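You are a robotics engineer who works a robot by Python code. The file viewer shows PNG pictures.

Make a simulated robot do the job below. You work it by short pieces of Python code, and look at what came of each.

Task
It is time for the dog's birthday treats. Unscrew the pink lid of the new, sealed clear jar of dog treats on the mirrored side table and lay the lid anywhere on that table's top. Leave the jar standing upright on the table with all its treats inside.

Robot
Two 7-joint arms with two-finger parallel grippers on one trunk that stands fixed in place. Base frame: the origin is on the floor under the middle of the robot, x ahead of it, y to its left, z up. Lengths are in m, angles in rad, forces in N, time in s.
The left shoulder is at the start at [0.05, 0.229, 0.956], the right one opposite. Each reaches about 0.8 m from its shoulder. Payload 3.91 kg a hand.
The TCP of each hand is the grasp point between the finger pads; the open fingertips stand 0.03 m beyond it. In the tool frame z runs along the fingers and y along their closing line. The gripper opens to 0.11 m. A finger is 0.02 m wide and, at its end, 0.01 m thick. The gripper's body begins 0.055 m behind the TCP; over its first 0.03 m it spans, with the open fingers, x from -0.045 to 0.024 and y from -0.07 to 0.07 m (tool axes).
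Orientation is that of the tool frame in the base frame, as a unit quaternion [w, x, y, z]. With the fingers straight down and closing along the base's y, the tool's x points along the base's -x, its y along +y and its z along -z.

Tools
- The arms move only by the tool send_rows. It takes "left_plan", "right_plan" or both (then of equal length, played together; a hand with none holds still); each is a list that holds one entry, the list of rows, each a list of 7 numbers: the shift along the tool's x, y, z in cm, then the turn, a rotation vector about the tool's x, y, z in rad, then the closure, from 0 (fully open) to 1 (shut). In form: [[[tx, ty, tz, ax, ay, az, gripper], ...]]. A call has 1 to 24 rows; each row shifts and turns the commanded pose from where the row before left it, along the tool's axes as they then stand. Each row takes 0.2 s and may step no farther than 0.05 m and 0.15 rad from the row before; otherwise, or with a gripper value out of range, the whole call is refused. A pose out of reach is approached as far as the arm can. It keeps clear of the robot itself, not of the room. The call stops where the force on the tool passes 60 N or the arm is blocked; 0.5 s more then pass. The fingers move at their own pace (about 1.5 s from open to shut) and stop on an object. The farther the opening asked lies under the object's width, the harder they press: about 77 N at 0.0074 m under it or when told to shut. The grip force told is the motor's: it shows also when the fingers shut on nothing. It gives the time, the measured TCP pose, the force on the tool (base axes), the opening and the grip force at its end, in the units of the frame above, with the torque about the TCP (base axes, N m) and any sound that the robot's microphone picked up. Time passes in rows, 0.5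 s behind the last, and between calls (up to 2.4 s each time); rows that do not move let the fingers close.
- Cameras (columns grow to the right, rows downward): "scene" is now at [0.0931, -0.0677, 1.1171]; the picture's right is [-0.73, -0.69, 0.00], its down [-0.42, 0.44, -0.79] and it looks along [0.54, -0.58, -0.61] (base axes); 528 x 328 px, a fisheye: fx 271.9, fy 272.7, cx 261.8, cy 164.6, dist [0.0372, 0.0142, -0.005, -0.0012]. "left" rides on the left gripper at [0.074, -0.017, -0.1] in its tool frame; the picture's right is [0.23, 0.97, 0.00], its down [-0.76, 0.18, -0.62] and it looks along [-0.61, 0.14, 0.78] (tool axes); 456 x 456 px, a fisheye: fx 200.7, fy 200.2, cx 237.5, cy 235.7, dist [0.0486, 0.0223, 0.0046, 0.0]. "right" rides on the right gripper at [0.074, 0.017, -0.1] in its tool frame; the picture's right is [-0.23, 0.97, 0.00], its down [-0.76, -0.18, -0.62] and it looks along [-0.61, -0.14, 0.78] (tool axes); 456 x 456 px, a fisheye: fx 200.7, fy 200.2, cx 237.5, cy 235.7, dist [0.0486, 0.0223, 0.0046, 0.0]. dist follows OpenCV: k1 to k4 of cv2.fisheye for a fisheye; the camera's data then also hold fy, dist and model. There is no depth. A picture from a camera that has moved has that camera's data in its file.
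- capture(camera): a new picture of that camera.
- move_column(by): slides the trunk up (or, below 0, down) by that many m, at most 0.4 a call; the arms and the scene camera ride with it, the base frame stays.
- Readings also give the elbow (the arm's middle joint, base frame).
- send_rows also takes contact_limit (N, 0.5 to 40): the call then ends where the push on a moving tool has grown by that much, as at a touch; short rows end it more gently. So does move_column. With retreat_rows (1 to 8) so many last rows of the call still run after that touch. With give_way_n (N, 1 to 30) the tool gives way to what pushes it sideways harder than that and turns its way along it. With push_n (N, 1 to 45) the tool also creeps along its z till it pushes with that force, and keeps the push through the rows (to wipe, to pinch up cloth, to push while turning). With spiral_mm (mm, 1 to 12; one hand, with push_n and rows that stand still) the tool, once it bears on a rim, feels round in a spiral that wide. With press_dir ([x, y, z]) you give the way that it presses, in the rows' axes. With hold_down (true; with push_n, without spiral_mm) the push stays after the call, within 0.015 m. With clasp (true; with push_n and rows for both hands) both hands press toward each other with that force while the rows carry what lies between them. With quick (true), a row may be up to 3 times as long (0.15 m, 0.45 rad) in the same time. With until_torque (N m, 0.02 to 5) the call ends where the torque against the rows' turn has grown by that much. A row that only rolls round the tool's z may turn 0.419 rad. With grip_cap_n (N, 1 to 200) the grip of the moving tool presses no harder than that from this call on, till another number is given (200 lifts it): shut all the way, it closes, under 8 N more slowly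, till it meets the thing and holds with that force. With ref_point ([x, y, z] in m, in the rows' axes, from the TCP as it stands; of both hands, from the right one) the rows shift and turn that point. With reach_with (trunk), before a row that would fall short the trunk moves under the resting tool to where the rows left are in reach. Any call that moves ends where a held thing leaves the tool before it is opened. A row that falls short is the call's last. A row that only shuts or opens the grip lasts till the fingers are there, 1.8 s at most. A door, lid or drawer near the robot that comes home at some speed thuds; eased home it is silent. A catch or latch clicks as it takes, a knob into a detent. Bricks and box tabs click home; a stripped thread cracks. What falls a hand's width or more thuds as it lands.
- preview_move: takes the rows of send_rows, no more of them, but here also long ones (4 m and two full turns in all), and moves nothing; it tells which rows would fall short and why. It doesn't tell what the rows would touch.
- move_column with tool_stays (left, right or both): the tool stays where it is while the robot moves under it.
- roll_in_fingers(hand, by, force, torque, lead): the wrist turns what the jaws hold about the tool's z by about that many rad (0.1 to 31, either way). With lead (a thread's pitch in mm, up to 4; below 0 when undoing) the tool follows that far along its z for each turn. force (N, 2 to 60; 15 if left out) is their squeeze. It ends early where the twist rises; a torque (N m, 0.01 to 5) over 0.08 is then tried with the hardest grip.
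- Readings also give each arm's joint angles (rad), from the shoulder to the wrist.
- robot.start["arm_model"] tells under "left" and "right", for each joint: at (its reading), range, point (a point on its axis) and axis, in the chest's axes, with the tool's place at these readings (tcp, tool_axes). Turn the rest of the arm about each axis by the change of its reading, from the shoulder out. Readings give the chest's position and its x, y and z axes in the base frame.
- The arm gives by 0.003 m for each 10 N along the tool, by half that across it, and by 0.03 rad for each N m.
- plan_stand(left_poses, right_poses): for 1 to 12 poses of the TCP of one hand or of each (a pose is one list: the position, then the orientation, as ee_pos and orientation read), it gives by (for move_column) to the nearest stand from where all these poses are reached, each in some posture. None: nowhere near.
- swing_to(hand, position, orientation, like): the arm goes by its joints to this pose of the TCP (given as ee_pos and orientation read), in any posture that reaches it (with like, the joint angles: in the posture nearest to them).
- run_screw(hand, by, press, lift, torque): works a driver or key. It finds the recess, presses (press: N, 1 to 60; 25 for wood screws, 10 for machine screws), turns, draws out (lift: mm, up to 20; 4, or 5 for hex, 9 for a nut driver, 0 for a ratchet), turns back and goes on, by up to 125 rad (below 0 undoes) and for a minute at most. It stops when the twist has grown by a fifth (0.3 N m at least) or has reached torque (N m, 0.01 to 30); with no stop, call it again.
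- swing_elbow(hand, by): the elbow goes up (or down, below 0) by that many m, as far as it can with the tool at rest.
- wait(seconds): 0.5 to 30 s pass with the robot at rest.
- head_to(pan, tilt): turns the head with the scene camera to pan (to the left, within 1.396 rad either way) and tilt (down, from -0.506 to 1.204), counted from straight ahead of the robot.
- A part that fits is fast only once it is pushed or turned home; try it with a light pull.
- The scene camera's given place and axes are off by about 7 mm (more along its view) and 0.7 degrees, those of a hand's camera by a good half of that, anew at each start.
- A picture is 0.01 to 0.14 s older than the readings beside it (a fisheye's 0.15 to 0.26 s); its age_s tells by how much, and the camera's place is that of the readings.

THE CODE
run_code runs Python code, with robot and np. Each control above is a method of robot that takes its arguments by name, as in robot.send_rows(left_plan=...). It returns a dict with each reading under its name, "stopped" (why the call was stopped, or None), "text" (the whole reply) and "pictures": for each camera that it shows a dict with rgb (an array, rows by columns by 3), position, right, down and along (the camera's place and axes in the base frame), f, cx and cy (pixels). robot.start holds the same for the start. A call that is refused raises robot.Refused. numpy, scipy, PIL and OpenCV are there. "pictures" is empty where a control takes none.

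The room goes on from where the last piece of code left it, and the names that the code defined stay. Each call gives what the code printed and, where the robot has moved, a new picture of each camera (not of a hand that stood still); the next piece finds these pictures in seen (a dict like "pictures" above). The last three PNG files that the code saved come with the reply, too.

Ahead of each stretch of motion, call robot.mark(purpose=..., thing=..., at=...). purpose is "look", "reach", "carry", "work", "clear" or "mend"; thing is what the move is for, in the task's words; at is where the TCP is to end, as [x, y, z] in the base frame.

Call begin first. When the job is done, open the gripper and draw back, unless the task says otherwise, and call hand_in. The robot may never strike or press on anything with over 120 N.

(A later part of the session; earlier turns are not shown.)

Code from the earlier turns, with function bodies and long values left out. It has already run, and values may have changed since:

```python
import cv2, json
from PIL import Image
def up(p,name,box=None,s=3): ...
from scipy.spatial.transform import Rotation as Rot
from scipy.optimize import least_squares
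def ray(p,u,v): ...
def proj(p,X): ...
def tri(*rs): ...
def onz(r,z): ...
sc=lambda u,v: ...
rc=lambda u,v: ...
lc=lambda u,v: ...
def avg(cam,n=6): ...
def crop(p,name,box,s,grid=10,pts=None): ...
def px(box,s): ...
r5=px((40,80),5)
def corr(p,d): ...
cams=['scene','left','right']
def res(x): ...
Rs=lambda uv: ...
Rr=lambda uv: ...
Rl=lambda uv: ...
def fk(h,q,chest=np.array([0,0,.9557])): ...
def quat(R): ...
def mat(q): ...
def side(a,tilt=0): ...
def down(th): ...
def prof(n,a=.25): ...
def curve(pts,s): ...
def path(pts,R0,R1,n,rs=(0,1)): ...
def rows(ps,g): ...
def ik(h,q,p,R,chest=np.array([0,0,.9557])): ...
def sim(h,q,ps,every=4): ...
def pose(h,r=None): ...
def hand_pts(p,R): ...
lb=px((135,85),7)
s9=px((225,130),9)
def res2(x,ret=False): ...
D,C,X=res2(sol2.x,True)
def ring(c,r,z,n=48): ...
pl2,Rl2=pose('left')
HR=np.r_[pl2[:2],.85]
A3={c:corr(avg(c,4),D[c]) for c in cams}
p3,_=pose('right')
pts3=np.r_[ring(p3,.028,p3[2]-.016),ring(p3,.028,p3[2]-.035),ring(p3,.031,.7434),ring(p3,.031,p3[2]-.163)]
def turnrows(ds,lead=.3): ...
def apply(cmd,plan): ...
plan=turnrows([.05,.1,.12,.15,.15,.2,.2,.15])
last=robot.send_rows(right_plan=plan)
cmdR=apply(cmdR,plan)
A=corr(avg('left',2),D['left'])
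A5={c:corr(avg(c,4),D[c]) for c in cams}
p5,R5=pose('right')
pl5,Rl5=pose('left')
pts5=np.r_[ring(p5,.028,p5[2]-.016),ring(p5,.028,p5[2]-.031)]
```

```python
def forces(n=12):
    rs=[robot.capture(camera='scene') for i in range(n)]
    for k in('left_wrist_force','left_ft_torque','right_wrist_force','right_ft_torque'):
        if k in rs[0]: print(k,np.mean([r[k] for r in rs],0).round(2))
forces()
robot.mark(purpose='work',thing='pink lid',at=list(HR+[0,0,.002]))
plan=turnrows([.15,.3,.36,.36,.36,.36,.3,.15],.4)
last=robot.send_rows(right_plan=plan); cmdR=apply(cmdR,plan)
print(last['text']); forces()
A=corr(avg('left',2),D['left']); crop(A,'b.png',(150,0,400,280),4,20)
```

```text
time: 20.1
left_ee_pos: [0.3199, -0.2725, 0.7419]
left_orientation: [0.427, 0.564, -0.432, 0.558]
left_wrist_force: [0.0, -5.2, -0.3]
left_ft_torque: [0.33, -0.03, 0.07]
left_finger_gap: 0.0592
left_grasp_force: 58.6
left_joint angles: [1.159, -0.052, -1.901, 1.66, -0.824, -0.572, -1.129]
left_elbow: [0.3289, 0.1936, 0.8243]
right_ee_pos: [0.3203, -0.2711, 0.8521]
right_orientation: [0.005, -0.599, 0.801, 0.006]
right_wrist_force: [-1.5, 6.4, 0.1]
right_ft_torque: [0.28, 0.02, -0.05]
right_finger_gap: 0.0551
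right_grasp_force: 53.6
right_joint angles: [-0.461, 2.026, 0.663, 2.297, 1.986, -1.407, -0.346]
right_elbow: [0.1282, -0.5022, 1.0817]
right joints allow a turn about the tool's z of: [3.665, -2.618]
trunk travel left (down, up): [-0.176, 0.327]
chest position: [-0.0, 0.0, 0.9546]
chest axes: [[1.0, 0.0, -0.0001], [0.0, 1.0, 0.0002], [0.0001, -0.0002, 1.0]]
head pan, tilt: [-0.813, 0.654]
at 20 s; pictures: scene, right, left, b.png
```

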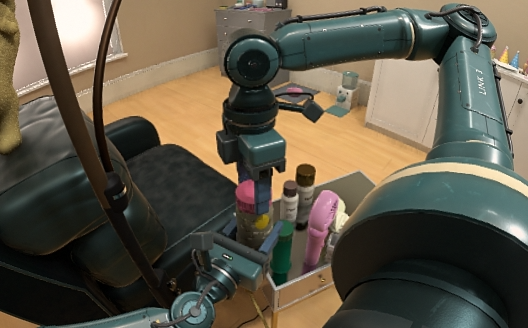

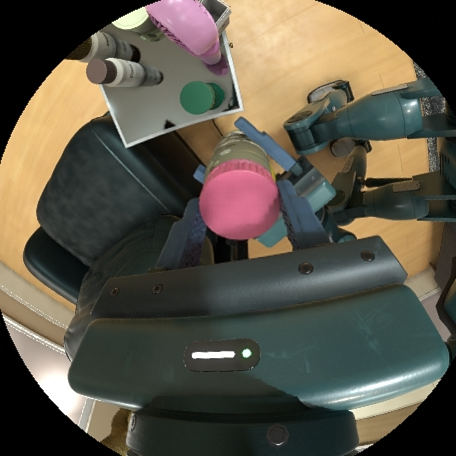

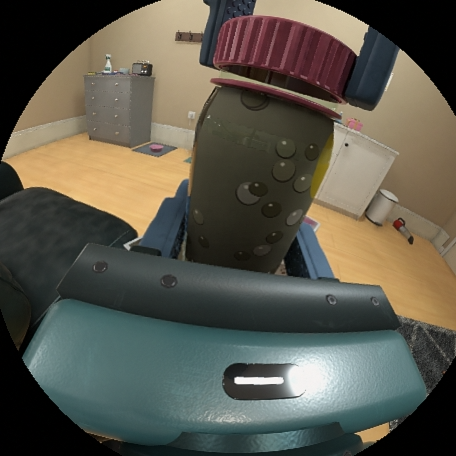

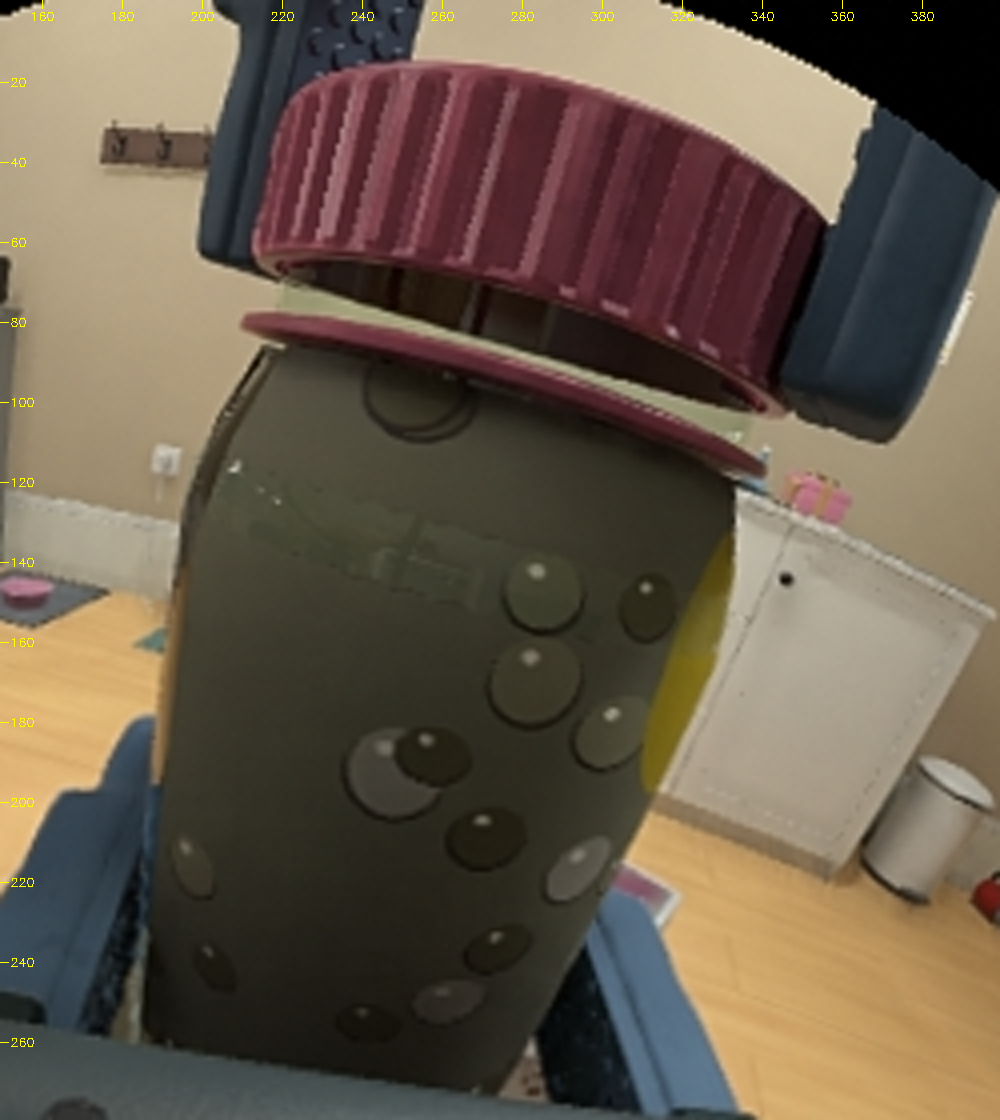

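```python
def turnpath(cmd,ds,shift):
    ds=np.array(ds); c=np.cumsum(ds)
    return [cmd]+[(cmd[0]+np.array(shift)*a/c[-1],cmd[1]@Rot.from_rotvec([0,0,-a]).as_matrix()) for a in c]
ps=turnpath(cmdR,[.14],[-.0003,.002,.0001]); ps+=turnpath(ps[-1],[.3,.38,.38,.38,.38,.3,.15],[0,0,.0019])[1:]
plan=rows(ps,1)
for r in plan[0][1:]: r[0]=r[1]=r[3]=r[4]=0.
print(robot.preview_move(right_plan=plan)['text'])
robot.mark(purpose='work',thing='pink lid',at=list(ps[-1][0]))
last=robot.send_rows(right_plan=plan); cmdR=apply(cmdR,plan)
print(last['text'])
A=corr(avg('left',2),D['left']); crop(A,'b.png',(150,0,400,280),4,20)
```

```text
every row is in reach
time: 22.0
left_ee_pos: [0.3197, -0.2716, 0.7426]
left_orientation: [0.431, 0.563, -0.43, 0.559]
left_wrist_force: [1.3, -1.8, -0.3]
left_ft_torque: [0.08, 0.1, 0.02]
left_finger_gap: 0.0592
left_grasp_force: 58.7
left_joint angles: [1.148, -0.045, -1.897, 1.662, -0.845, -0.571, -1.119]
left_elbow: [0.3302, 0.1999, 0.8233]
right_ee_pos: [0.3187, -0.2697, 0.8532]
right_orientation: [-0.002, 0.962, 0.272, 0.002]
right_wrist_force: [-1.2, 0.6, -0.5]
right_ft_torque: [0.05, 0.07, 0.02]
right_finger_gap: 0.0551
right_grasp_force: 53.3
right_joint angles: [-0.651, 1.951, 0.895, 2.302, 1.93, -1.518, -2.704]
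right_elbow: [0.1381, -0.5118, 1.0518]
right joints allow a turn about the tool's z of: [6.109, -0.349]
trunk travel left (down, up): [-0.176, 0.327]
chest position: [0.0006, 0.0005, 0.9554]
chest axes: [[1.0, 0.0, -0.0003], [0.0, 1.0, 0.0002], [0.0003, -0.0002, 1.0]]
head pan, tilt: [-0.813, 0.654]
at 22 s; pictures: scene, right, left, b.png
```

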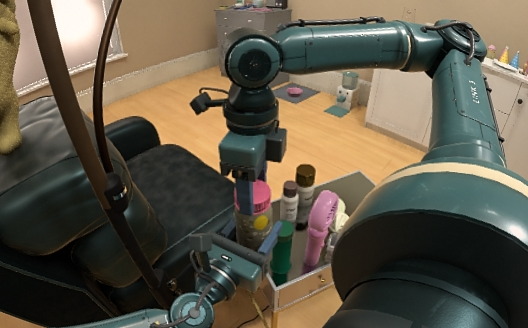

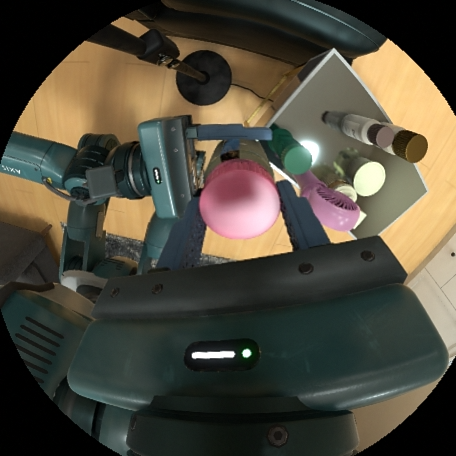

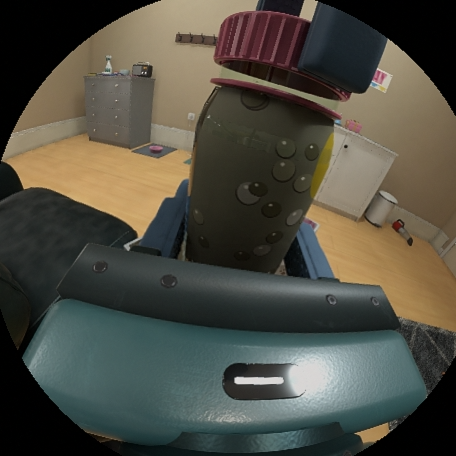

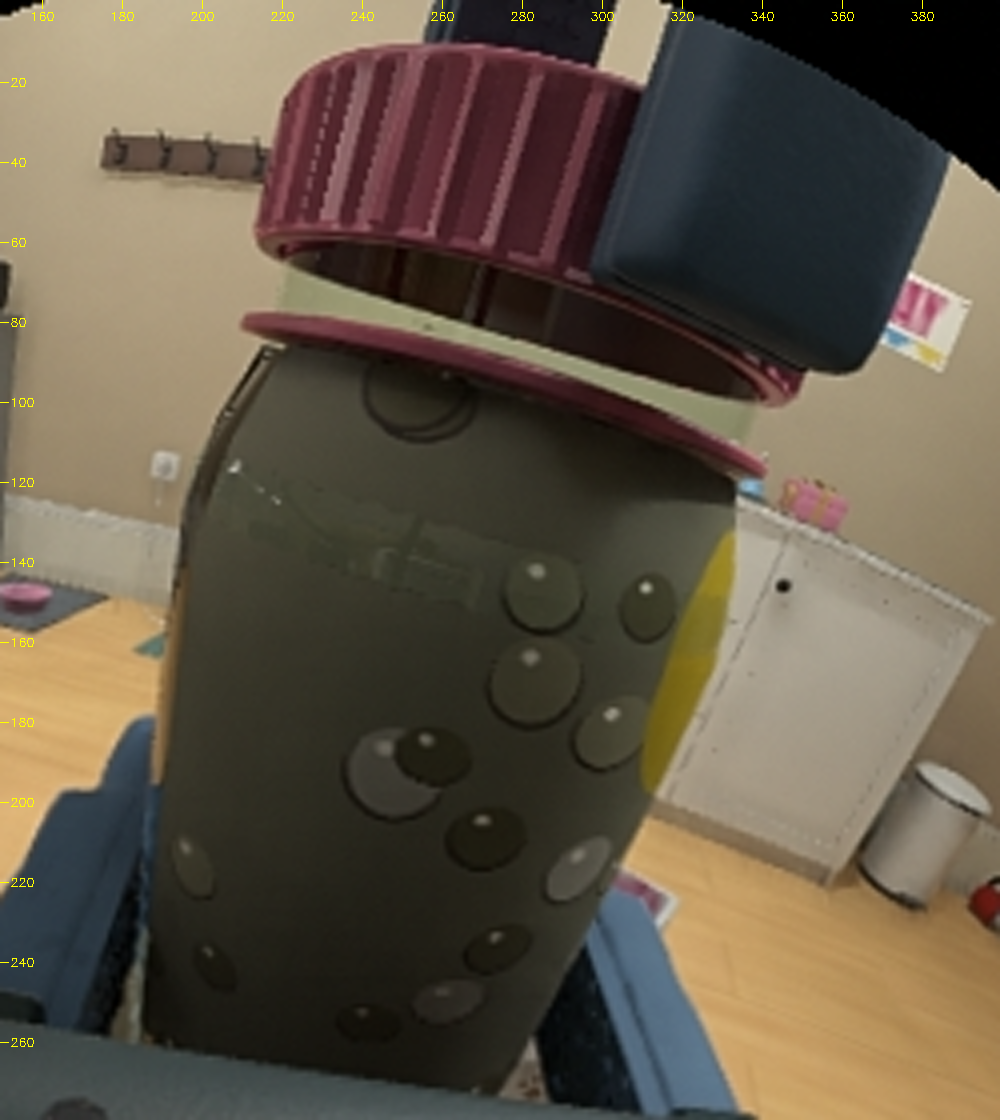

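```python
S6=last
robot.mark(purpose='work',thing='pink lid',at=list(cmdR[0]+[0,0,.022]))
plan=[[[0,0,-d,0,0,0,1.] for d in(.15,.15,.2,.2,.5,.5,.5)]]
last=robot.send_rows(right_plan=plan,contact_limit=5)
print(last['stopped']); print(last['text'])
A=corr(avg('left',2),D['left']); crop(A,'b.png',(150,0,400,280),4,20)
```

```text
None
time: 23.7
left_ee_pos: [0.3193, -0.2714, 0.7424]
left_orientation: [0.431, 0.561, -0.43, 0.561]
left_wrist_force: [-0.4, 0.3, -0.4]
left_ft_torque: [0.01, 0.0, 0.0]
left_finger_gap: 0.0592
left_grasp_force: 59.0
left_joint angles: [1.145, -0.045, -1.897, 1.66, -0.852, -0.571, -1.119]
left_elbow: [0.3302, 0.1999, 0.8233]
right_ee_pos: [0.3192, -0.2706, 0.8756]
right_orientation: [-0.001, 0.963, 0.271, 0.002]
right_wrist_force: [0.2, -0.3, 0.7]
right_ft_torque: [0.0, 0.0, 0.02]
right_finger_gap: 0.0551
right_grasp_force: 53.1
right_joint angles: [-0.607, 1.965, 0.922, 2.271, 1.991, -1.56, -2.714]
right_elbow: [0.1377, -0.5083, 1.059]
right joints allow a turn about the tool's z of: [6.109, -0.349]
trunk travel left (down, up): [-0.176, 0.327]
chest position: [0.0004, 0.0006, 0.9554]
chest axes: [[1.0, 0.0, 0.0], [0.0, 1.0, 0.0], [0.0, 0.0, 1.0]]
head pan, tilt: [-0.813, 0.654]
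at 24 s; pictures: scene, right, left, b.png
```

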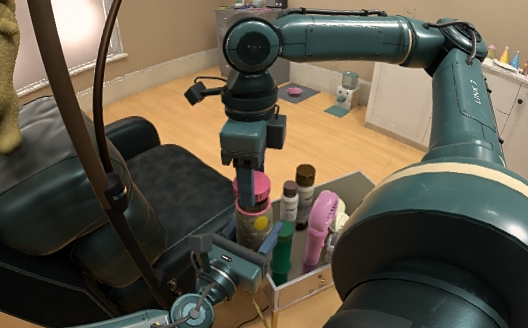

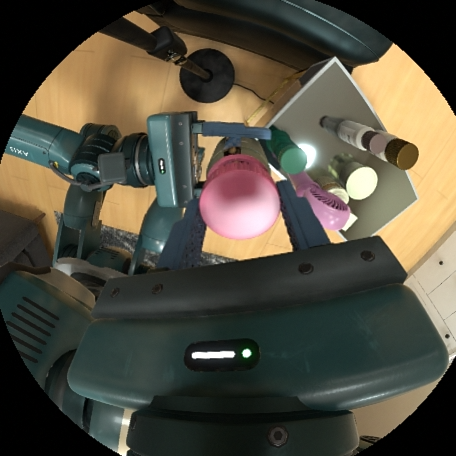

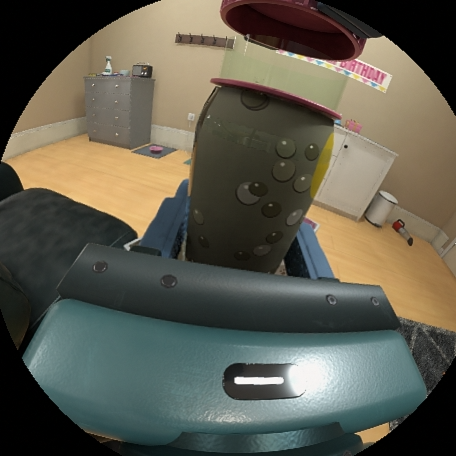

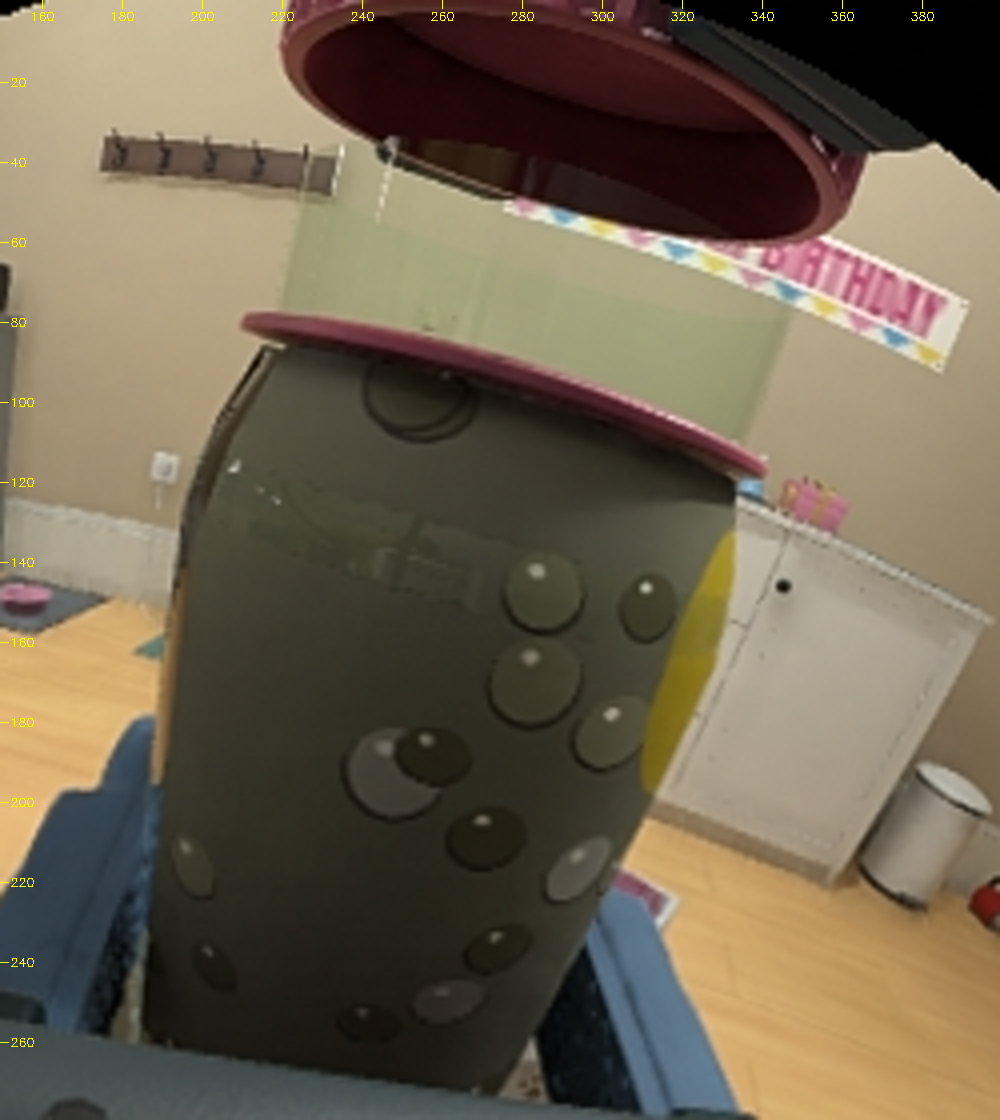

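```python
cmdR=apply(cmdR,plan); S7=last; A7={c:corr(avg(c,4),D[c]) for c in cams}
print('candle',tri(ray(C['r0'],*r5(535,555)),ray(A7['right'],361,181),ray(C['l1'],*lb(812,905))))
print('olive',tri(ray(C['s1'],*s9(729,358)),ray(C['l1'],*lb(566,617)),ray(A7['right'],407,154)))
PL=np.array([.30,-.715,.541]); RP=down(-1.83)
def ortho(p,z=.51):
    xs=np.arange(.6,.05,-.001); ys=np.arange(-.25,-.9,-.001); XX,YY=np.meshgrid(xs,ys,indexing='ij')
    uv=proj(p,np.c_[XX.ravel(),YY.ravel(),np.full(XX.size,z)]).astype(np.float32).reshape(*XX.shape,2)
    im=cv2.remap(p['rgb'],uv[...,0],uv[...,1],cv2.INTER_CUBIC)
    cv2.circle(im,(int((-.25-PL[1])*1000),int((.6-PL[0])*1000)),28,(255,0,0),1); return im
Image.fromarray(np.hstack([ortho(C['r0']),ortho(A7['scene'])])).save('a.png')
ps=path([cmdR[0],[.32,-.36,.89],[.30,-.715,.80],PL+[0,0,.02]],cmdR[1],RP,22)
sim('right',last['right_joint angles'],ps,2)
pl_=np.array(rows(ps,1)[0]); print(np.linalg.norm(pl_[:,:3],axis=1).max(),np.linalg.norm(pl_[:,3:6],axis=1).max(),pl_[:,5].sum())
print(robot.preview_move(right_plan=rows(ps+[(PL-[0,0,.008],RP)],1))['text'])
```

```text
candle (array([ 0.3271, -0.579 ,  0.5648]), [0.0022, 0.0026, 0.0021])
olive (array([ 0.4339, -0.5909,  0.6335]), [0.0011, 0.0016, 0.0021])
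0 [ 0.32  -0.27   0.876] [-0.61  1.97  0.92  2.27  1.99 -1.56 -2.71] 0.0 elbow [ 0.14 -0.51  1.06] wrist [ 0.32 -0.27  1.07]
2 [ 0.32  -0.289  0.878] [-0.58  1.91  0.91  2.25  1.97 -1.62 -2.71] 0.0 elbow [ 0.12 -0.52  1.05] wrist [ 0.32 -0.29  1.07]
4 [ 0.319 -0.342  0.879] [-0.52  1.74  0.87  2.2   1.89 -1.76 -2.71] 0.0 elbow [ 0.09 -0.53  1.01] wrist [ 0.32 -0.34  1.07]
6 [ 0.316 -0.411  0.871] [-0.47  1.55  0.86  2.1   1.75 -1.91 -2.73] 0.0 elbow [ 0.07 -0.54  0.96] wrist [ 0.32 -0.41  1.06]
8 [ 0.313 -0.48   0.858] [-0.47  1.42  0.89  1.95  1.59 -2.01 -2.78] 0.0 elbow [ 0.05 -0.54  0.92] wrist [ 0.31 -0.48  1.05]
10 [ 0.309 -0.549  0.842] [-0.53  1.36  0.95  1.76  1.46 -2.   -2.84] 0.0 elbow [ 0.04 -0.54  0.91] wrist [ 0.31 -0.55  1.03]
12 [ 0.306 -0.612  0.812] [-0.55  1.35  0.92  1.55  1.36 -1.92 -2.86] 0.0 elbow [ 0.03 -0.53  0.9 ] wrist [ 0.31 -0.61  1.  ]
14 [ 0.303 -0.663  0.763] [-0.57  1.36  0.8   1.35  1.35 -1.74 -2.83] 0.0 elbow [ 0.03 -0.54  0.91] wrist [ 0.3  -0.66  0.95]
16 [ 0.301 -0.695  0.701] [-0.58  1.43  0.54  1.15  1.48 -1.48 -2.73] 0.0 elbow [ 0.05 -0.54  0.92] wrist [ 0.3  -0.69  0.89]
18 [ 0.3   -0.71   0.633] [-0.94  1.77  0.1   0.97  2.23 -0.99 -2.74] 0.0 elbow [ 0.11 -0.53  0.98] wrist [ 0.3  -0.71  0.82]
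20 [ 0.3   -0.715  0.581] [-1.15  1.95  0.01  0.85  2.83 -0.84 -2.86] 0.09 elbow [ 0.16 -0.52  0.98] wrist [ 0.32 -0.71  0.82]
22 [ 0.3   -0.715  0.561] [ 0.22  0.99  0.26  0.74  0.83 -1.46 -2.63] 0.0 elbow [ 0.11 -0.49  0.8 ] wrist [ 0.3  -0.71  0.75]
3.5315305011239007 0.10318043034914295 1.860000000000003
every row is in reach
at 24 s; pictures: scene, a.png
```

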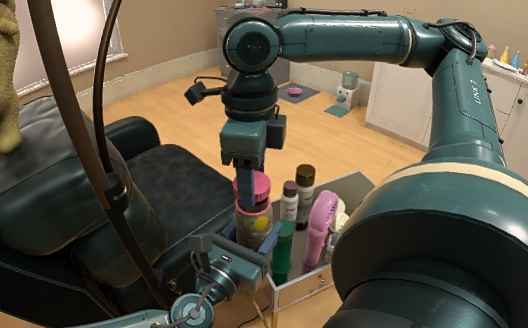

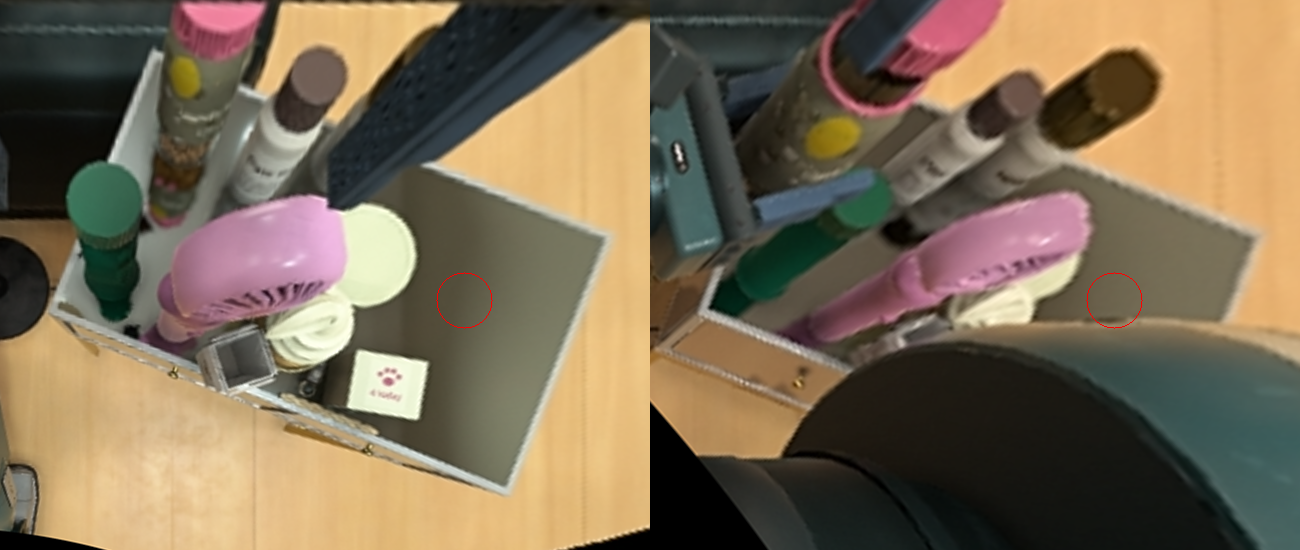

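```python
PL=np.array([.30,-.705,.541])
ps=path([cmdR[0],[.325,-.35,.885],[.30,-.705,.78],PL+[0,0,.016]],cmdR[1],RP,21,(0,.8))
pl_=np.array(rows(ps,1)[0]); print(np.linalg.norm(pl_[:,:3],axis=1).max(),np.linalg.norm(pl_[:,3:6],axis=1).max())
print([tuple(p.round(2)[1:]) for p,R in ps if -.56<p[1]<-.36])
pv=robot.preview_move(right_plan=rows(ps,1))['text']; print(pv)
assert pv.startswith('every row') and all(p[2]>.81 for p,R in ps if p[1]>-.53)
robot.mark(purpose='carry',thing='pink lid',at=list(PL))
last=robot.send_rows(right_plan=rows(ps,1)); cmdR=ps[-1]; print(last['stopped'],last['text'])
```

```text
3.59700651647145 0.13511075851520787
[(np.float64(-0.38), np.float64(0.87)), (np.float64(-0.42), np.float64(0.86)), (np.float64(-0.45), np.float64(0.85)), (np.float64(-0.49), np.float64(0.84)), (np.float64(-0.52), np.float64(0.83)), (np.float64(-0.55), np.float64(0.82))]
every row is in reach
None time: 28.3
left_ee_pos: [0.3194, -0.2715, 0.7424]
left_orientation: [0.43, 0.562, -0.43, 0.561]
left_wrist_force: [-1.0, 0.3, -0.3]
left_ft_torque: [0.0, 0.02, 0.0]
left_finger_gap: 0.0592
left_grasp_force: 58.7
left_joint angles: [1.148, -0.045, -1.897, 1.663, -0.846, -0.572, -1.121]
left_elbow: [0.3305, 0.1931, 0.8233]
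right_ee_pos: [0.2982, -0.7043, 0.558]
right_orientation: [-0.002, 0.793, -0.609, 0.001]
right_wrist_force: [-0.3, -0.3, 0.1]
right_ft_torque: [0.0, 0.03, 0.0]
right_finger_gap: 0.0551
right_grasp_force: 53.2
right_joint angles: [0.126, 1.183, -0.178, 0.812, 1.316, -1.279, -2.494]
right_elbow: [0.0835, -0.5165, 0.8358]
right joints allow a turn about the tool's z of: [5.585, -0.524]
trunk travel left (down, up): [-0.176, 0.327]
chest position: [0.0001, -0.0001, 0.9542]
chest axes: [[1.0, 0.0, -0.0001], [0.0, 1.0, 0.0001], [0.0001, -0.0001, 1.0]]
head pan, tilt: [-0.813, 0.654]
at 28 s; pictures: scene, right, left
```

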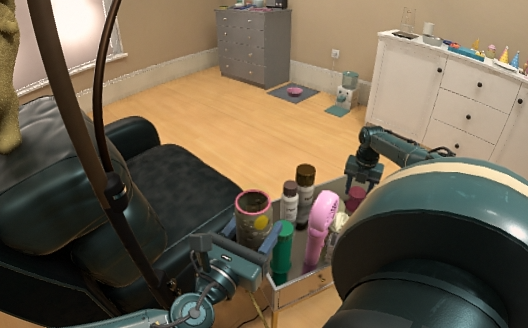

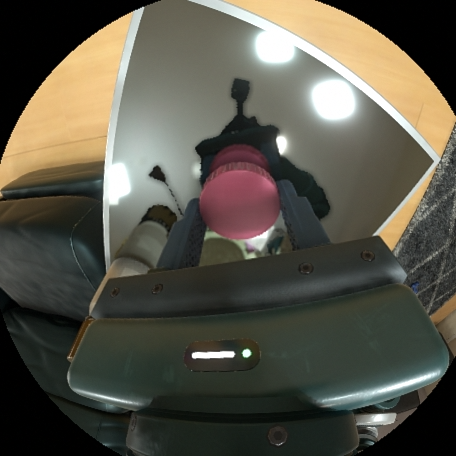

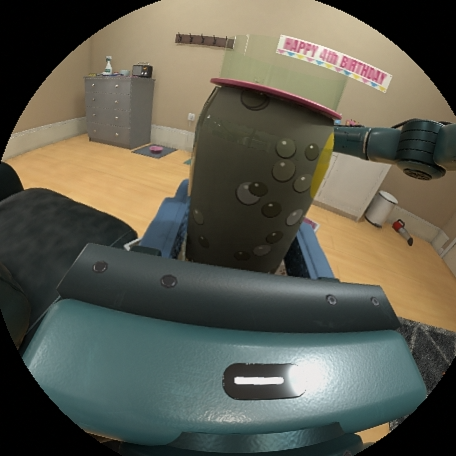

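```python
robot.mark(purpose='carry',thing='pink lid',at=list(PL))
last=robot.send_rows(right_plan=[[[0,0,d,0,0,0,1.] for d in(.5,.5,.3,.25,.25,.25,.25,.25,.25)]],contact_limit=3)
print(last['stopped'],last['text'])
```

```text
stopped in row 7 (right hand): the force on the tool changed by as much as was asked; the commanded pose now lies on the row's line, as far along as the tool got time: 30.1
left_ee_pos: [0.3193, -0.2715, 0.7424]
left_orientation: [0.43, 0.563, -0.429, 0.561]
left_wrist_force: [0.6, -0.1, 0.1]
left_ft_torque: [0.01, -0.01, 0.01]
left_finger_gap: 0.0592
left_grasp_force: 58.3
left_joint angles: [1.147, -0.045, -1.897, 1.662, -0.846, -0.572, -1.121]
left_elbow: [0.3305, 0.1931, 0.8233]
right_ee_pos: [0.2976, -0.706, 0.5412]
right_orientation: [-0.002, 0.793, -0.61, 0.0]
right_wrist_force: [0.6, 0.4, 1.6]
right_ft_torque: [-0.02, -0.01, -0.01]
right_finger_gap: 0.0551
right_grasp_force: 52.8
right_joint angles: [0.176, 1.141, -0.202, 0.747, 1.285, -1.26, -2.529]
right_elbow: [0.0921, -0.5081, 0.8277]
right joints allow a turn about the tool's z of: [5.585, -0.349]
trunk travel left (down, up): [-0.175, 0.328]
chest position: [-0.0, -0.0, 0.9541]
chest axes: [[1.0, 0.0, 0.0], [0.0, 1.0, 0.0], [0.0, 0.0, 1.0]]
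head pan, tilt: [-0.813, 0.654]
stopped in row 7 (right hand): the force on the tool changed by as much as was asked; the commanded pose now lies on the row's line, as far along as the tool got
at 30 s; pictures: scene, right, left
```

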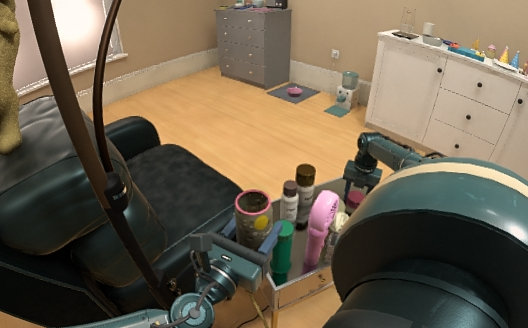

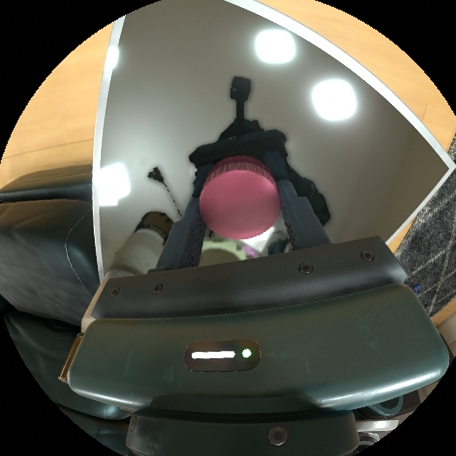

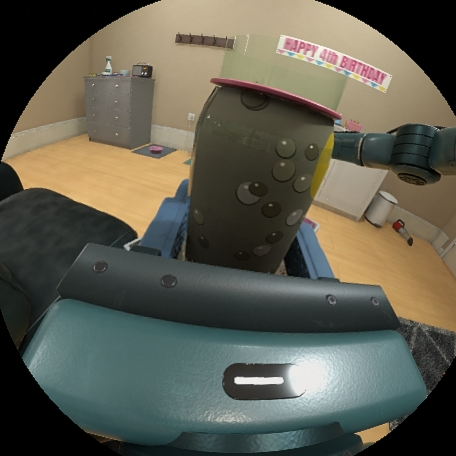

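```python
cmdR=(np.array([.30,-.705,.5403]),RP)
robot.mark(purpose='clear',thing='pink lid',at=list(cmdR[0]))
HJ=np.array([.3195,-.2703,.876])
ps=path([cmdR[0],[.30,-.705,.80],[.325,-.40,.895],HJ],RP,RP,20)
pv=robot.preview_move(right_plan=rows(ps,.22))['text']; print(pv)
assert pv.startswith('every row') and all(p[2]>.81 for p,R in ps if p[1]>-.54)
last=robot.send_rows(right_plan=[[[0,0,0,0,0,0,.22]]]); print(last['right_finger_gap'])
assert last['right_finger_gap']>.075
robot.mark(purpose='reach',thing='open jar of dog treats',at=list(HJ))
last=robot.send_rows(right_plan=rows(ps,.22)); cmdR=ps[-1]; print(last['stopped'],last['text'])
S8=last; A8={c:corr(avg(c,4),D[c]) for c in cams}
pj=np.r_[ring(HJ,.025,.831),ring(HJ,.028,.815),ring(HJ,.0305,.79)]
crop(A8['right'],'a.png',(150,100,330,280),6,pts=pj); crop(A8['left'],'b.png',(130,0,410,280),4,20,pts=pj); crop(A8['scene'],'c.png',(200,120,400,320),5,pts=pj)
```

```text
every row is in reach
0.0858
None time: 35.3
left_ee_pos: [0.3193, -0.2715, 0.7424]
left_orientation: [0.43, 0.562, -0.429, 0.561]
left_wrist_force: [-0.2, -0.4, -0.5]
left_ft_torque: [0.0, 0.0, 0.0]
left_finger_gap: 0.0592
left_grasp_force: 58.5
left_joint angles: [1.147, -0.045, -1.895, 1.663, -0.845, -0.572, -1.122]
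left_elbow: [0.3305, 0.1931, 0.8233]
right_ee_pos: [0.3193, -0.2698, 0.8761]
right_orientation: [-0.001, 0.793, -0.61, 0.001]
right_wrist_force: [-0.2, 0.4, -0.3]
right_ft_torque: [-0.02, -0.01, -0.03]
right_finger_gap: 0.0858
right_grasp_force: 0.0
right_joint angles: [-0.593, 1.97, 0.913, 2.271, 1.998, -1.562, -0.855]
right_elbow: [0.1353, -0.5067, 1.0588]
right joints allow a turn about the tool's z of: [4.189, -2.094]
trunk travel left (down, up): [-0.175, 0.328]
chest position: [0.0001, -0.0, 0.9539]
chest axes: [[1.0, 0.0, -0.0001], [0.0, 1.0, 0.0], [0.0001, 0.0, 1.0]]
head pan, tilt: [-0.813, 0.654]
at 35 s; pictures: scene, right, a.png, b.png, c.png
```

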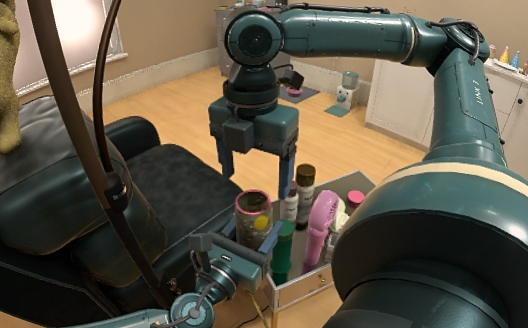

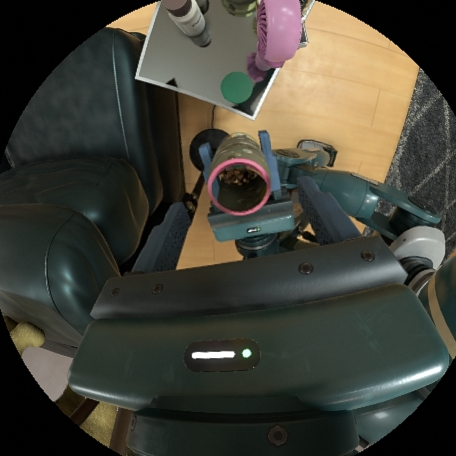

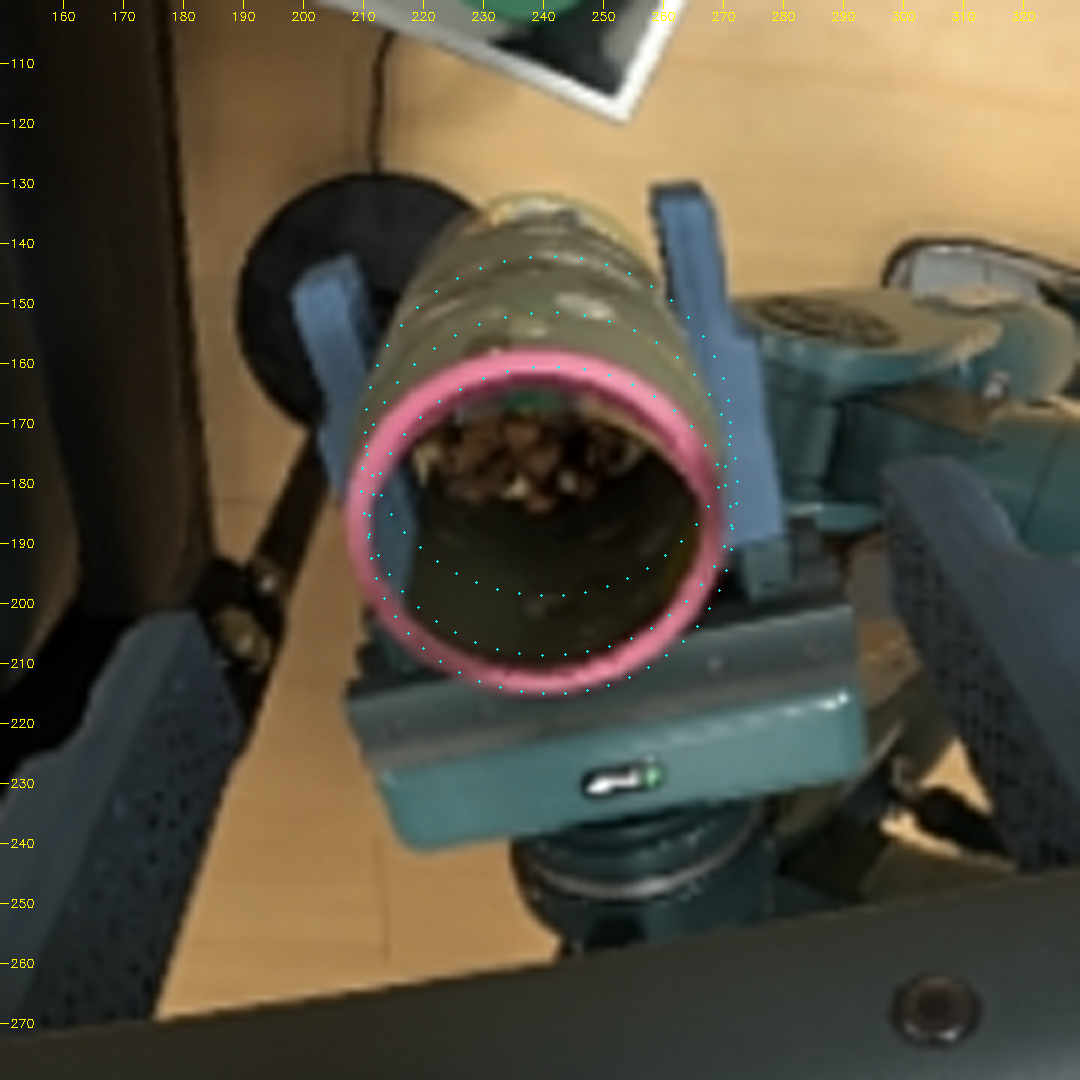

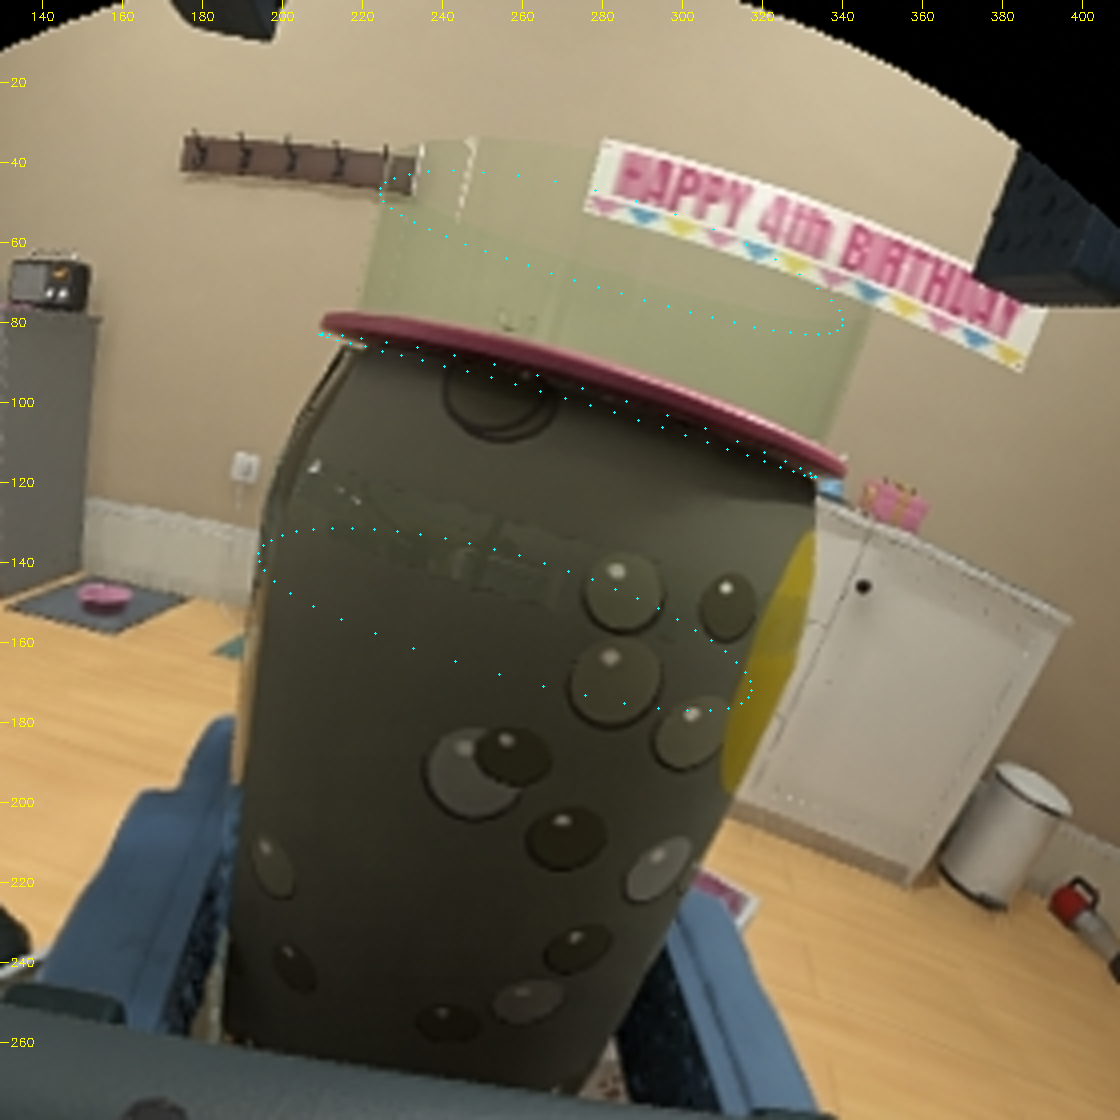

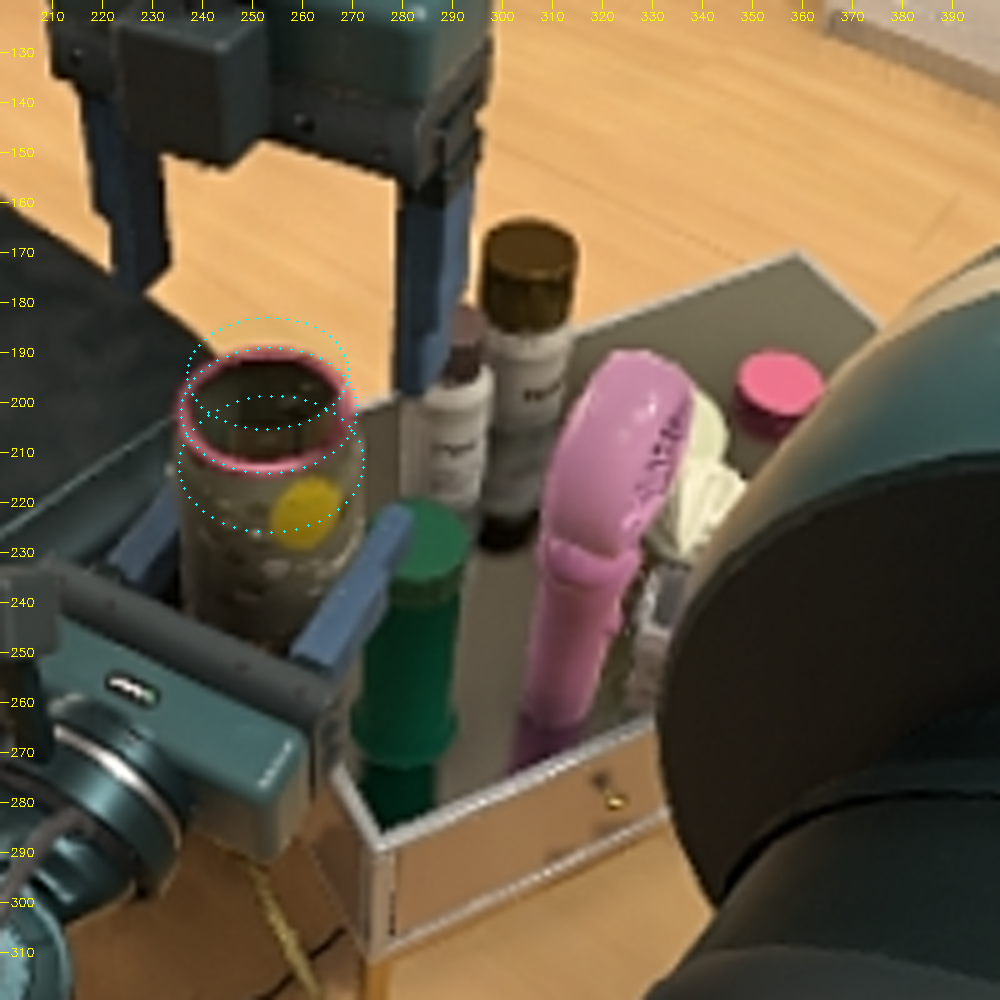

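```python
rq=px((150,100),6)
uvs=[rq(346,520),rq(724,520),rq(533,348),rq(540,694),rq(400,398),rq(668,398),rq(402,642),rq(668,643)]
def fitring(cam,uvs,rad=None,z=None):
    def f(x):
        zz=z if z else x[2]; rr=rad if rad else x[2]
        return [np.linalg.norm((lambda o,d:o+d*(zz-o[2])/d[2])(*ray(cam,*uv))[:2]-x[:2])-rr for uv in uvs]
    s=least_squares(f,[.32,-.27,.028 if z else .815]); return s.x.round(4),np.abs(s.fun).max().round(4)
print(fitring(A8['right'],uvs,rad=.028),fitring(A8['right'],uvs,z=.815))
sq=px((200,120),5)
print(fitring(A8['scene'],[sq(176,412),sq(355,410),sq(266,347),sq(266,474)],z=.815))
p8,R8=pose('left')
tips=p8+np.array([[.01,y,.03] for y in(-.0296,-.0396,.0296,.0396)])@R8.T
print(proj(A8['right'],tips), [rq(*u) for u in((355,257),(295,272),(651,186),(700,184))])
```

```text
(array([ 0.3215, -0.2664,  0.8199]), np.float64(0.0004)) (array([ 0.3215, -0.2641,  0.0288]), np.float64(0.0004))
(array([ 0.3204, -0.2696,  0.0284]), np.float64(0.0))
[[208.92455425 141.54347339]
 [200.52508552 143.84802941]
 [261.04701034 129.43910711]
 [270.01621991 127.72719623]] [(208.66666666666666, 142.33333333333334), (198.66666666666666, 144.83333333333334), (258.0, 130.5), (266.1666666666667, 130.16666666666666)]
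at 35 s; pictures: none, as the robot has not moved
```

```python
GJ=np.array([.3213,-.2685,.809])
robot.mark(purpose='reach',thing='open jar of dog treats',at=list(GJ))
ps=path([cmdR[0],[GJ[0],GJ[1],.85],GJ],RP,RP,6)
plan=rows(ps,.22); plan[0]+=[[0,0,0,0,0,0,1.]]*2
pv=robot.preview_move(right_plan=plan)['text']; print(pv); assert pv.startswith('every row')
last=robot.send_rows(right_plan=plan,grip_cap_n=30); cmdR=ps[-1]; print(last['stopped'],last['text'])
A=corr(avg('left',2),D['left']); crop(A,'b.png',(110,0,410,280),3,20)
```

```text
every row is in reach
None time: 38.7
left_ee_pos: [0.3196, -0.2714, 0.7423]
left_orientation: [0.43, 0.563, -0.429, 0.56]
left_wrist_force: [0.9, -0.3, -0.2]
left_mean force: [1.18, 0.14, -0.22]
left_ft_torque: [0.01, 0.08, 0.01]
left_finger_gap: 0.0592
left_grasp_force: 58.4
left_joint angles: [1.147, -0.045, -1.895, 1.662, -0.845, -0.571, -1.122]
left_elbow: [0.3305, 0.1931, 0.8233]
right_ee_pos: [0.3188, -0.2693, 0.8079]
right_orientation: [-0.001, 0.793, -0.61, -0.001]
right_wrist_force: [-0.9, -1.1, 0.5]
right_mean force: [-0.5, 0.0, 0.08]
right_ft_torque: [-0.03, -0.02, 0.0]
right_finger_gap: 0.0596
right_grasp_force: 30.9
right_joint angles: [-0.745, 1.95, 0.831, 2.335, 1.806, -1.414, -0.813]
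right_elbow: [0.1471, -0.5113, 1.0411]
right joints allow a turn about the tool's z of: [3.84, -2.094]
trunk travel left (down, up): [-0.175, 0.328]
chest position: [0.0001, -0.0, 0.954]
chest axes: [[1.0, 0.0, -0.0001], [0.0, 1.0, 0.0001], [0.0001, -0.0001, 1.0]]
head pan, tilt: [-0.813, 0.654]
at 39 s; pictures: scene, right, left, b.png
```

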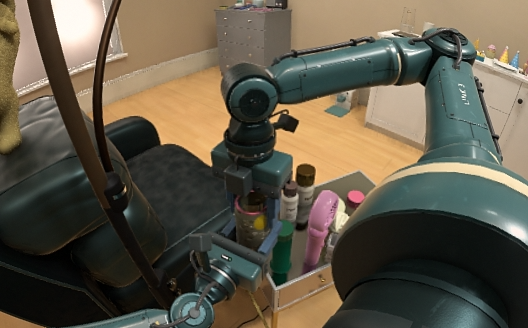

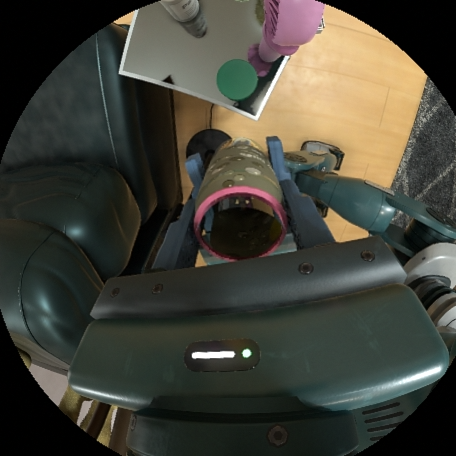

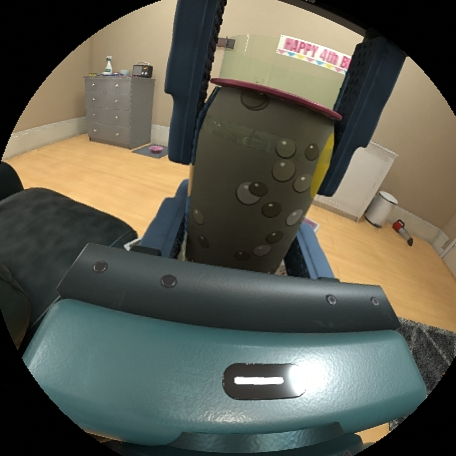

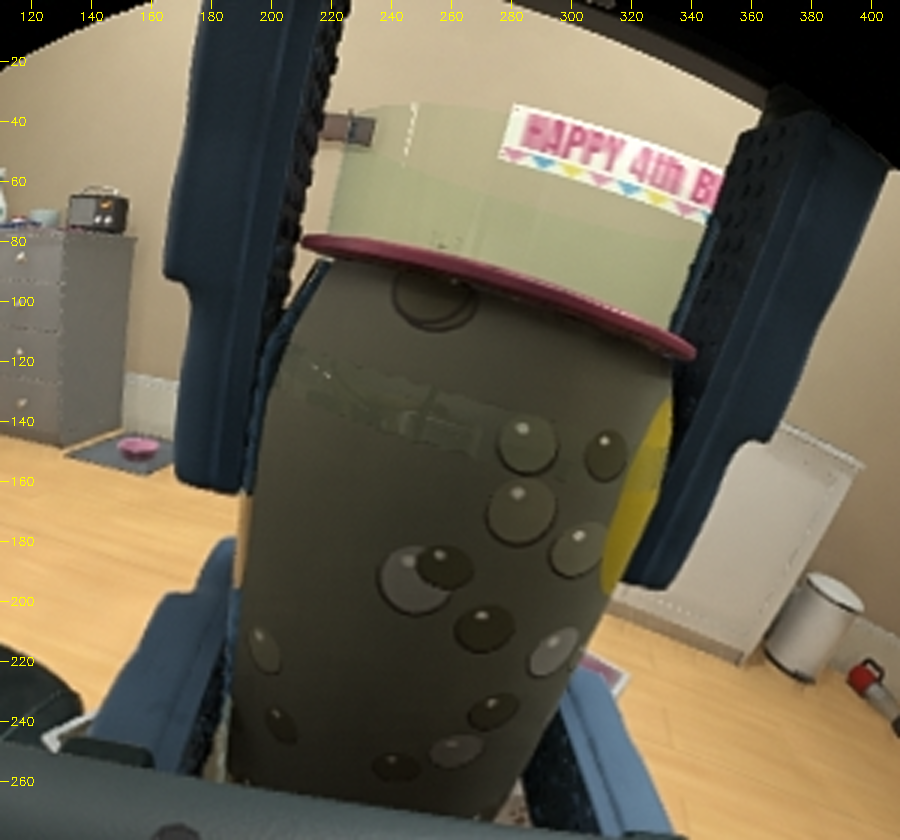

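```python
PJ=np.array([.4606,-.4335,.6314]); RJ=down(-1.83+.3)
ps=path([GJ,[.347,-.368,.816],[.44,-.41,.816],[PJ[0],PJ[1],.73],PJ+[0,0,.014]],RP,RJ,18,(.2,.9))
pv=robot.preview_move(right_plan=rows(ps,1))['text']; print(pv); assert pv.startswith('every row')
robot.mark(purpose='clear',thing='open jar of dog treats',at=list(pose('left')[0]))
last=robot.send_rows(left_plan=[[[0,0,0,0,0,0,0.]]]); print(last['left_finger_gap'],last['right_finger_gap'],last['right_wrist_force'])
assert last['left_finger_gap']>.1 and last['right_finger_gap']>.057
robot.mark(purpose='carry',thing='open jar of dog treats',at=list(PJ))
last=robot.send_rows(right_plan=rows(ps,1)); cmdR=ps[-1]; print(last['stopped'],last['text'])
A9={c:corr(avg(c,4),D[c]) for c in cams}; p9,_=pose('right')
pj=np.r_[ring(p9,.028,p9[2]+.009),ring(p9,.0305,p9[2]-.1217)]
crop(A9['left'],'b.png',(130,130,230,270),8,pts=pj); crop(A9['scene'],'c.png',(225,150,325,270),9,pts=pj)
```

```text
every row is in reach
0.1101 0.0597 [-0.3, 0.0, 0.3]
None time: 43.8
left_ee_pos: [0.3195, -0.2725, 0.7424]
left_orientation: [0.431, 0.562, -0.429, 0.56]
left_wrist_force: [0.7, 0.6, 0.7]
left_ft_torque: [-0.01, -0.02, -0.01]
left_finger_gap: 0.1101
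left_grasp_force: 0.0
left_joint angles: [1.145, -0.045, -1.895, 1.662, -0.846, -0.571, -1.121]
left_elbow: [0.3305, 0.1931, 0.8233]
right_ee_pos: [0.459, -0.4329, 0.6455]
right_orientation: [0.002, -0.694, 0.72, 0.002]
right_wrist_force: [0.0, 0.2, -1.5]
right_ft_torque: [0.0, -0.01, 0.02]
right_finger_gap: 0.0597
right_grasp_force: 30.3
right_joint angles: [-1.108, 2.208, 0.421, 1.499, 2.0, -0.862, -1.292]
right_elbow: [0.2287, -0.473, 1.0241]
right joints allow a turn about the tool's z of: [4.538, -1.745]
trunk travel left (down, up): [-0.175, 0.328]
chest position: [0.0001, -0.0, 0.9543]
chest axes: [[1.0, 0.0, -0.0001], [0.0, 1.0, 0.0001], [0.0001, -0.0001, 1.0]]
head pan, tilt: [-0.813, 0.654]
at 44 s; pictures: scene, right, left, b.png, c.png
```

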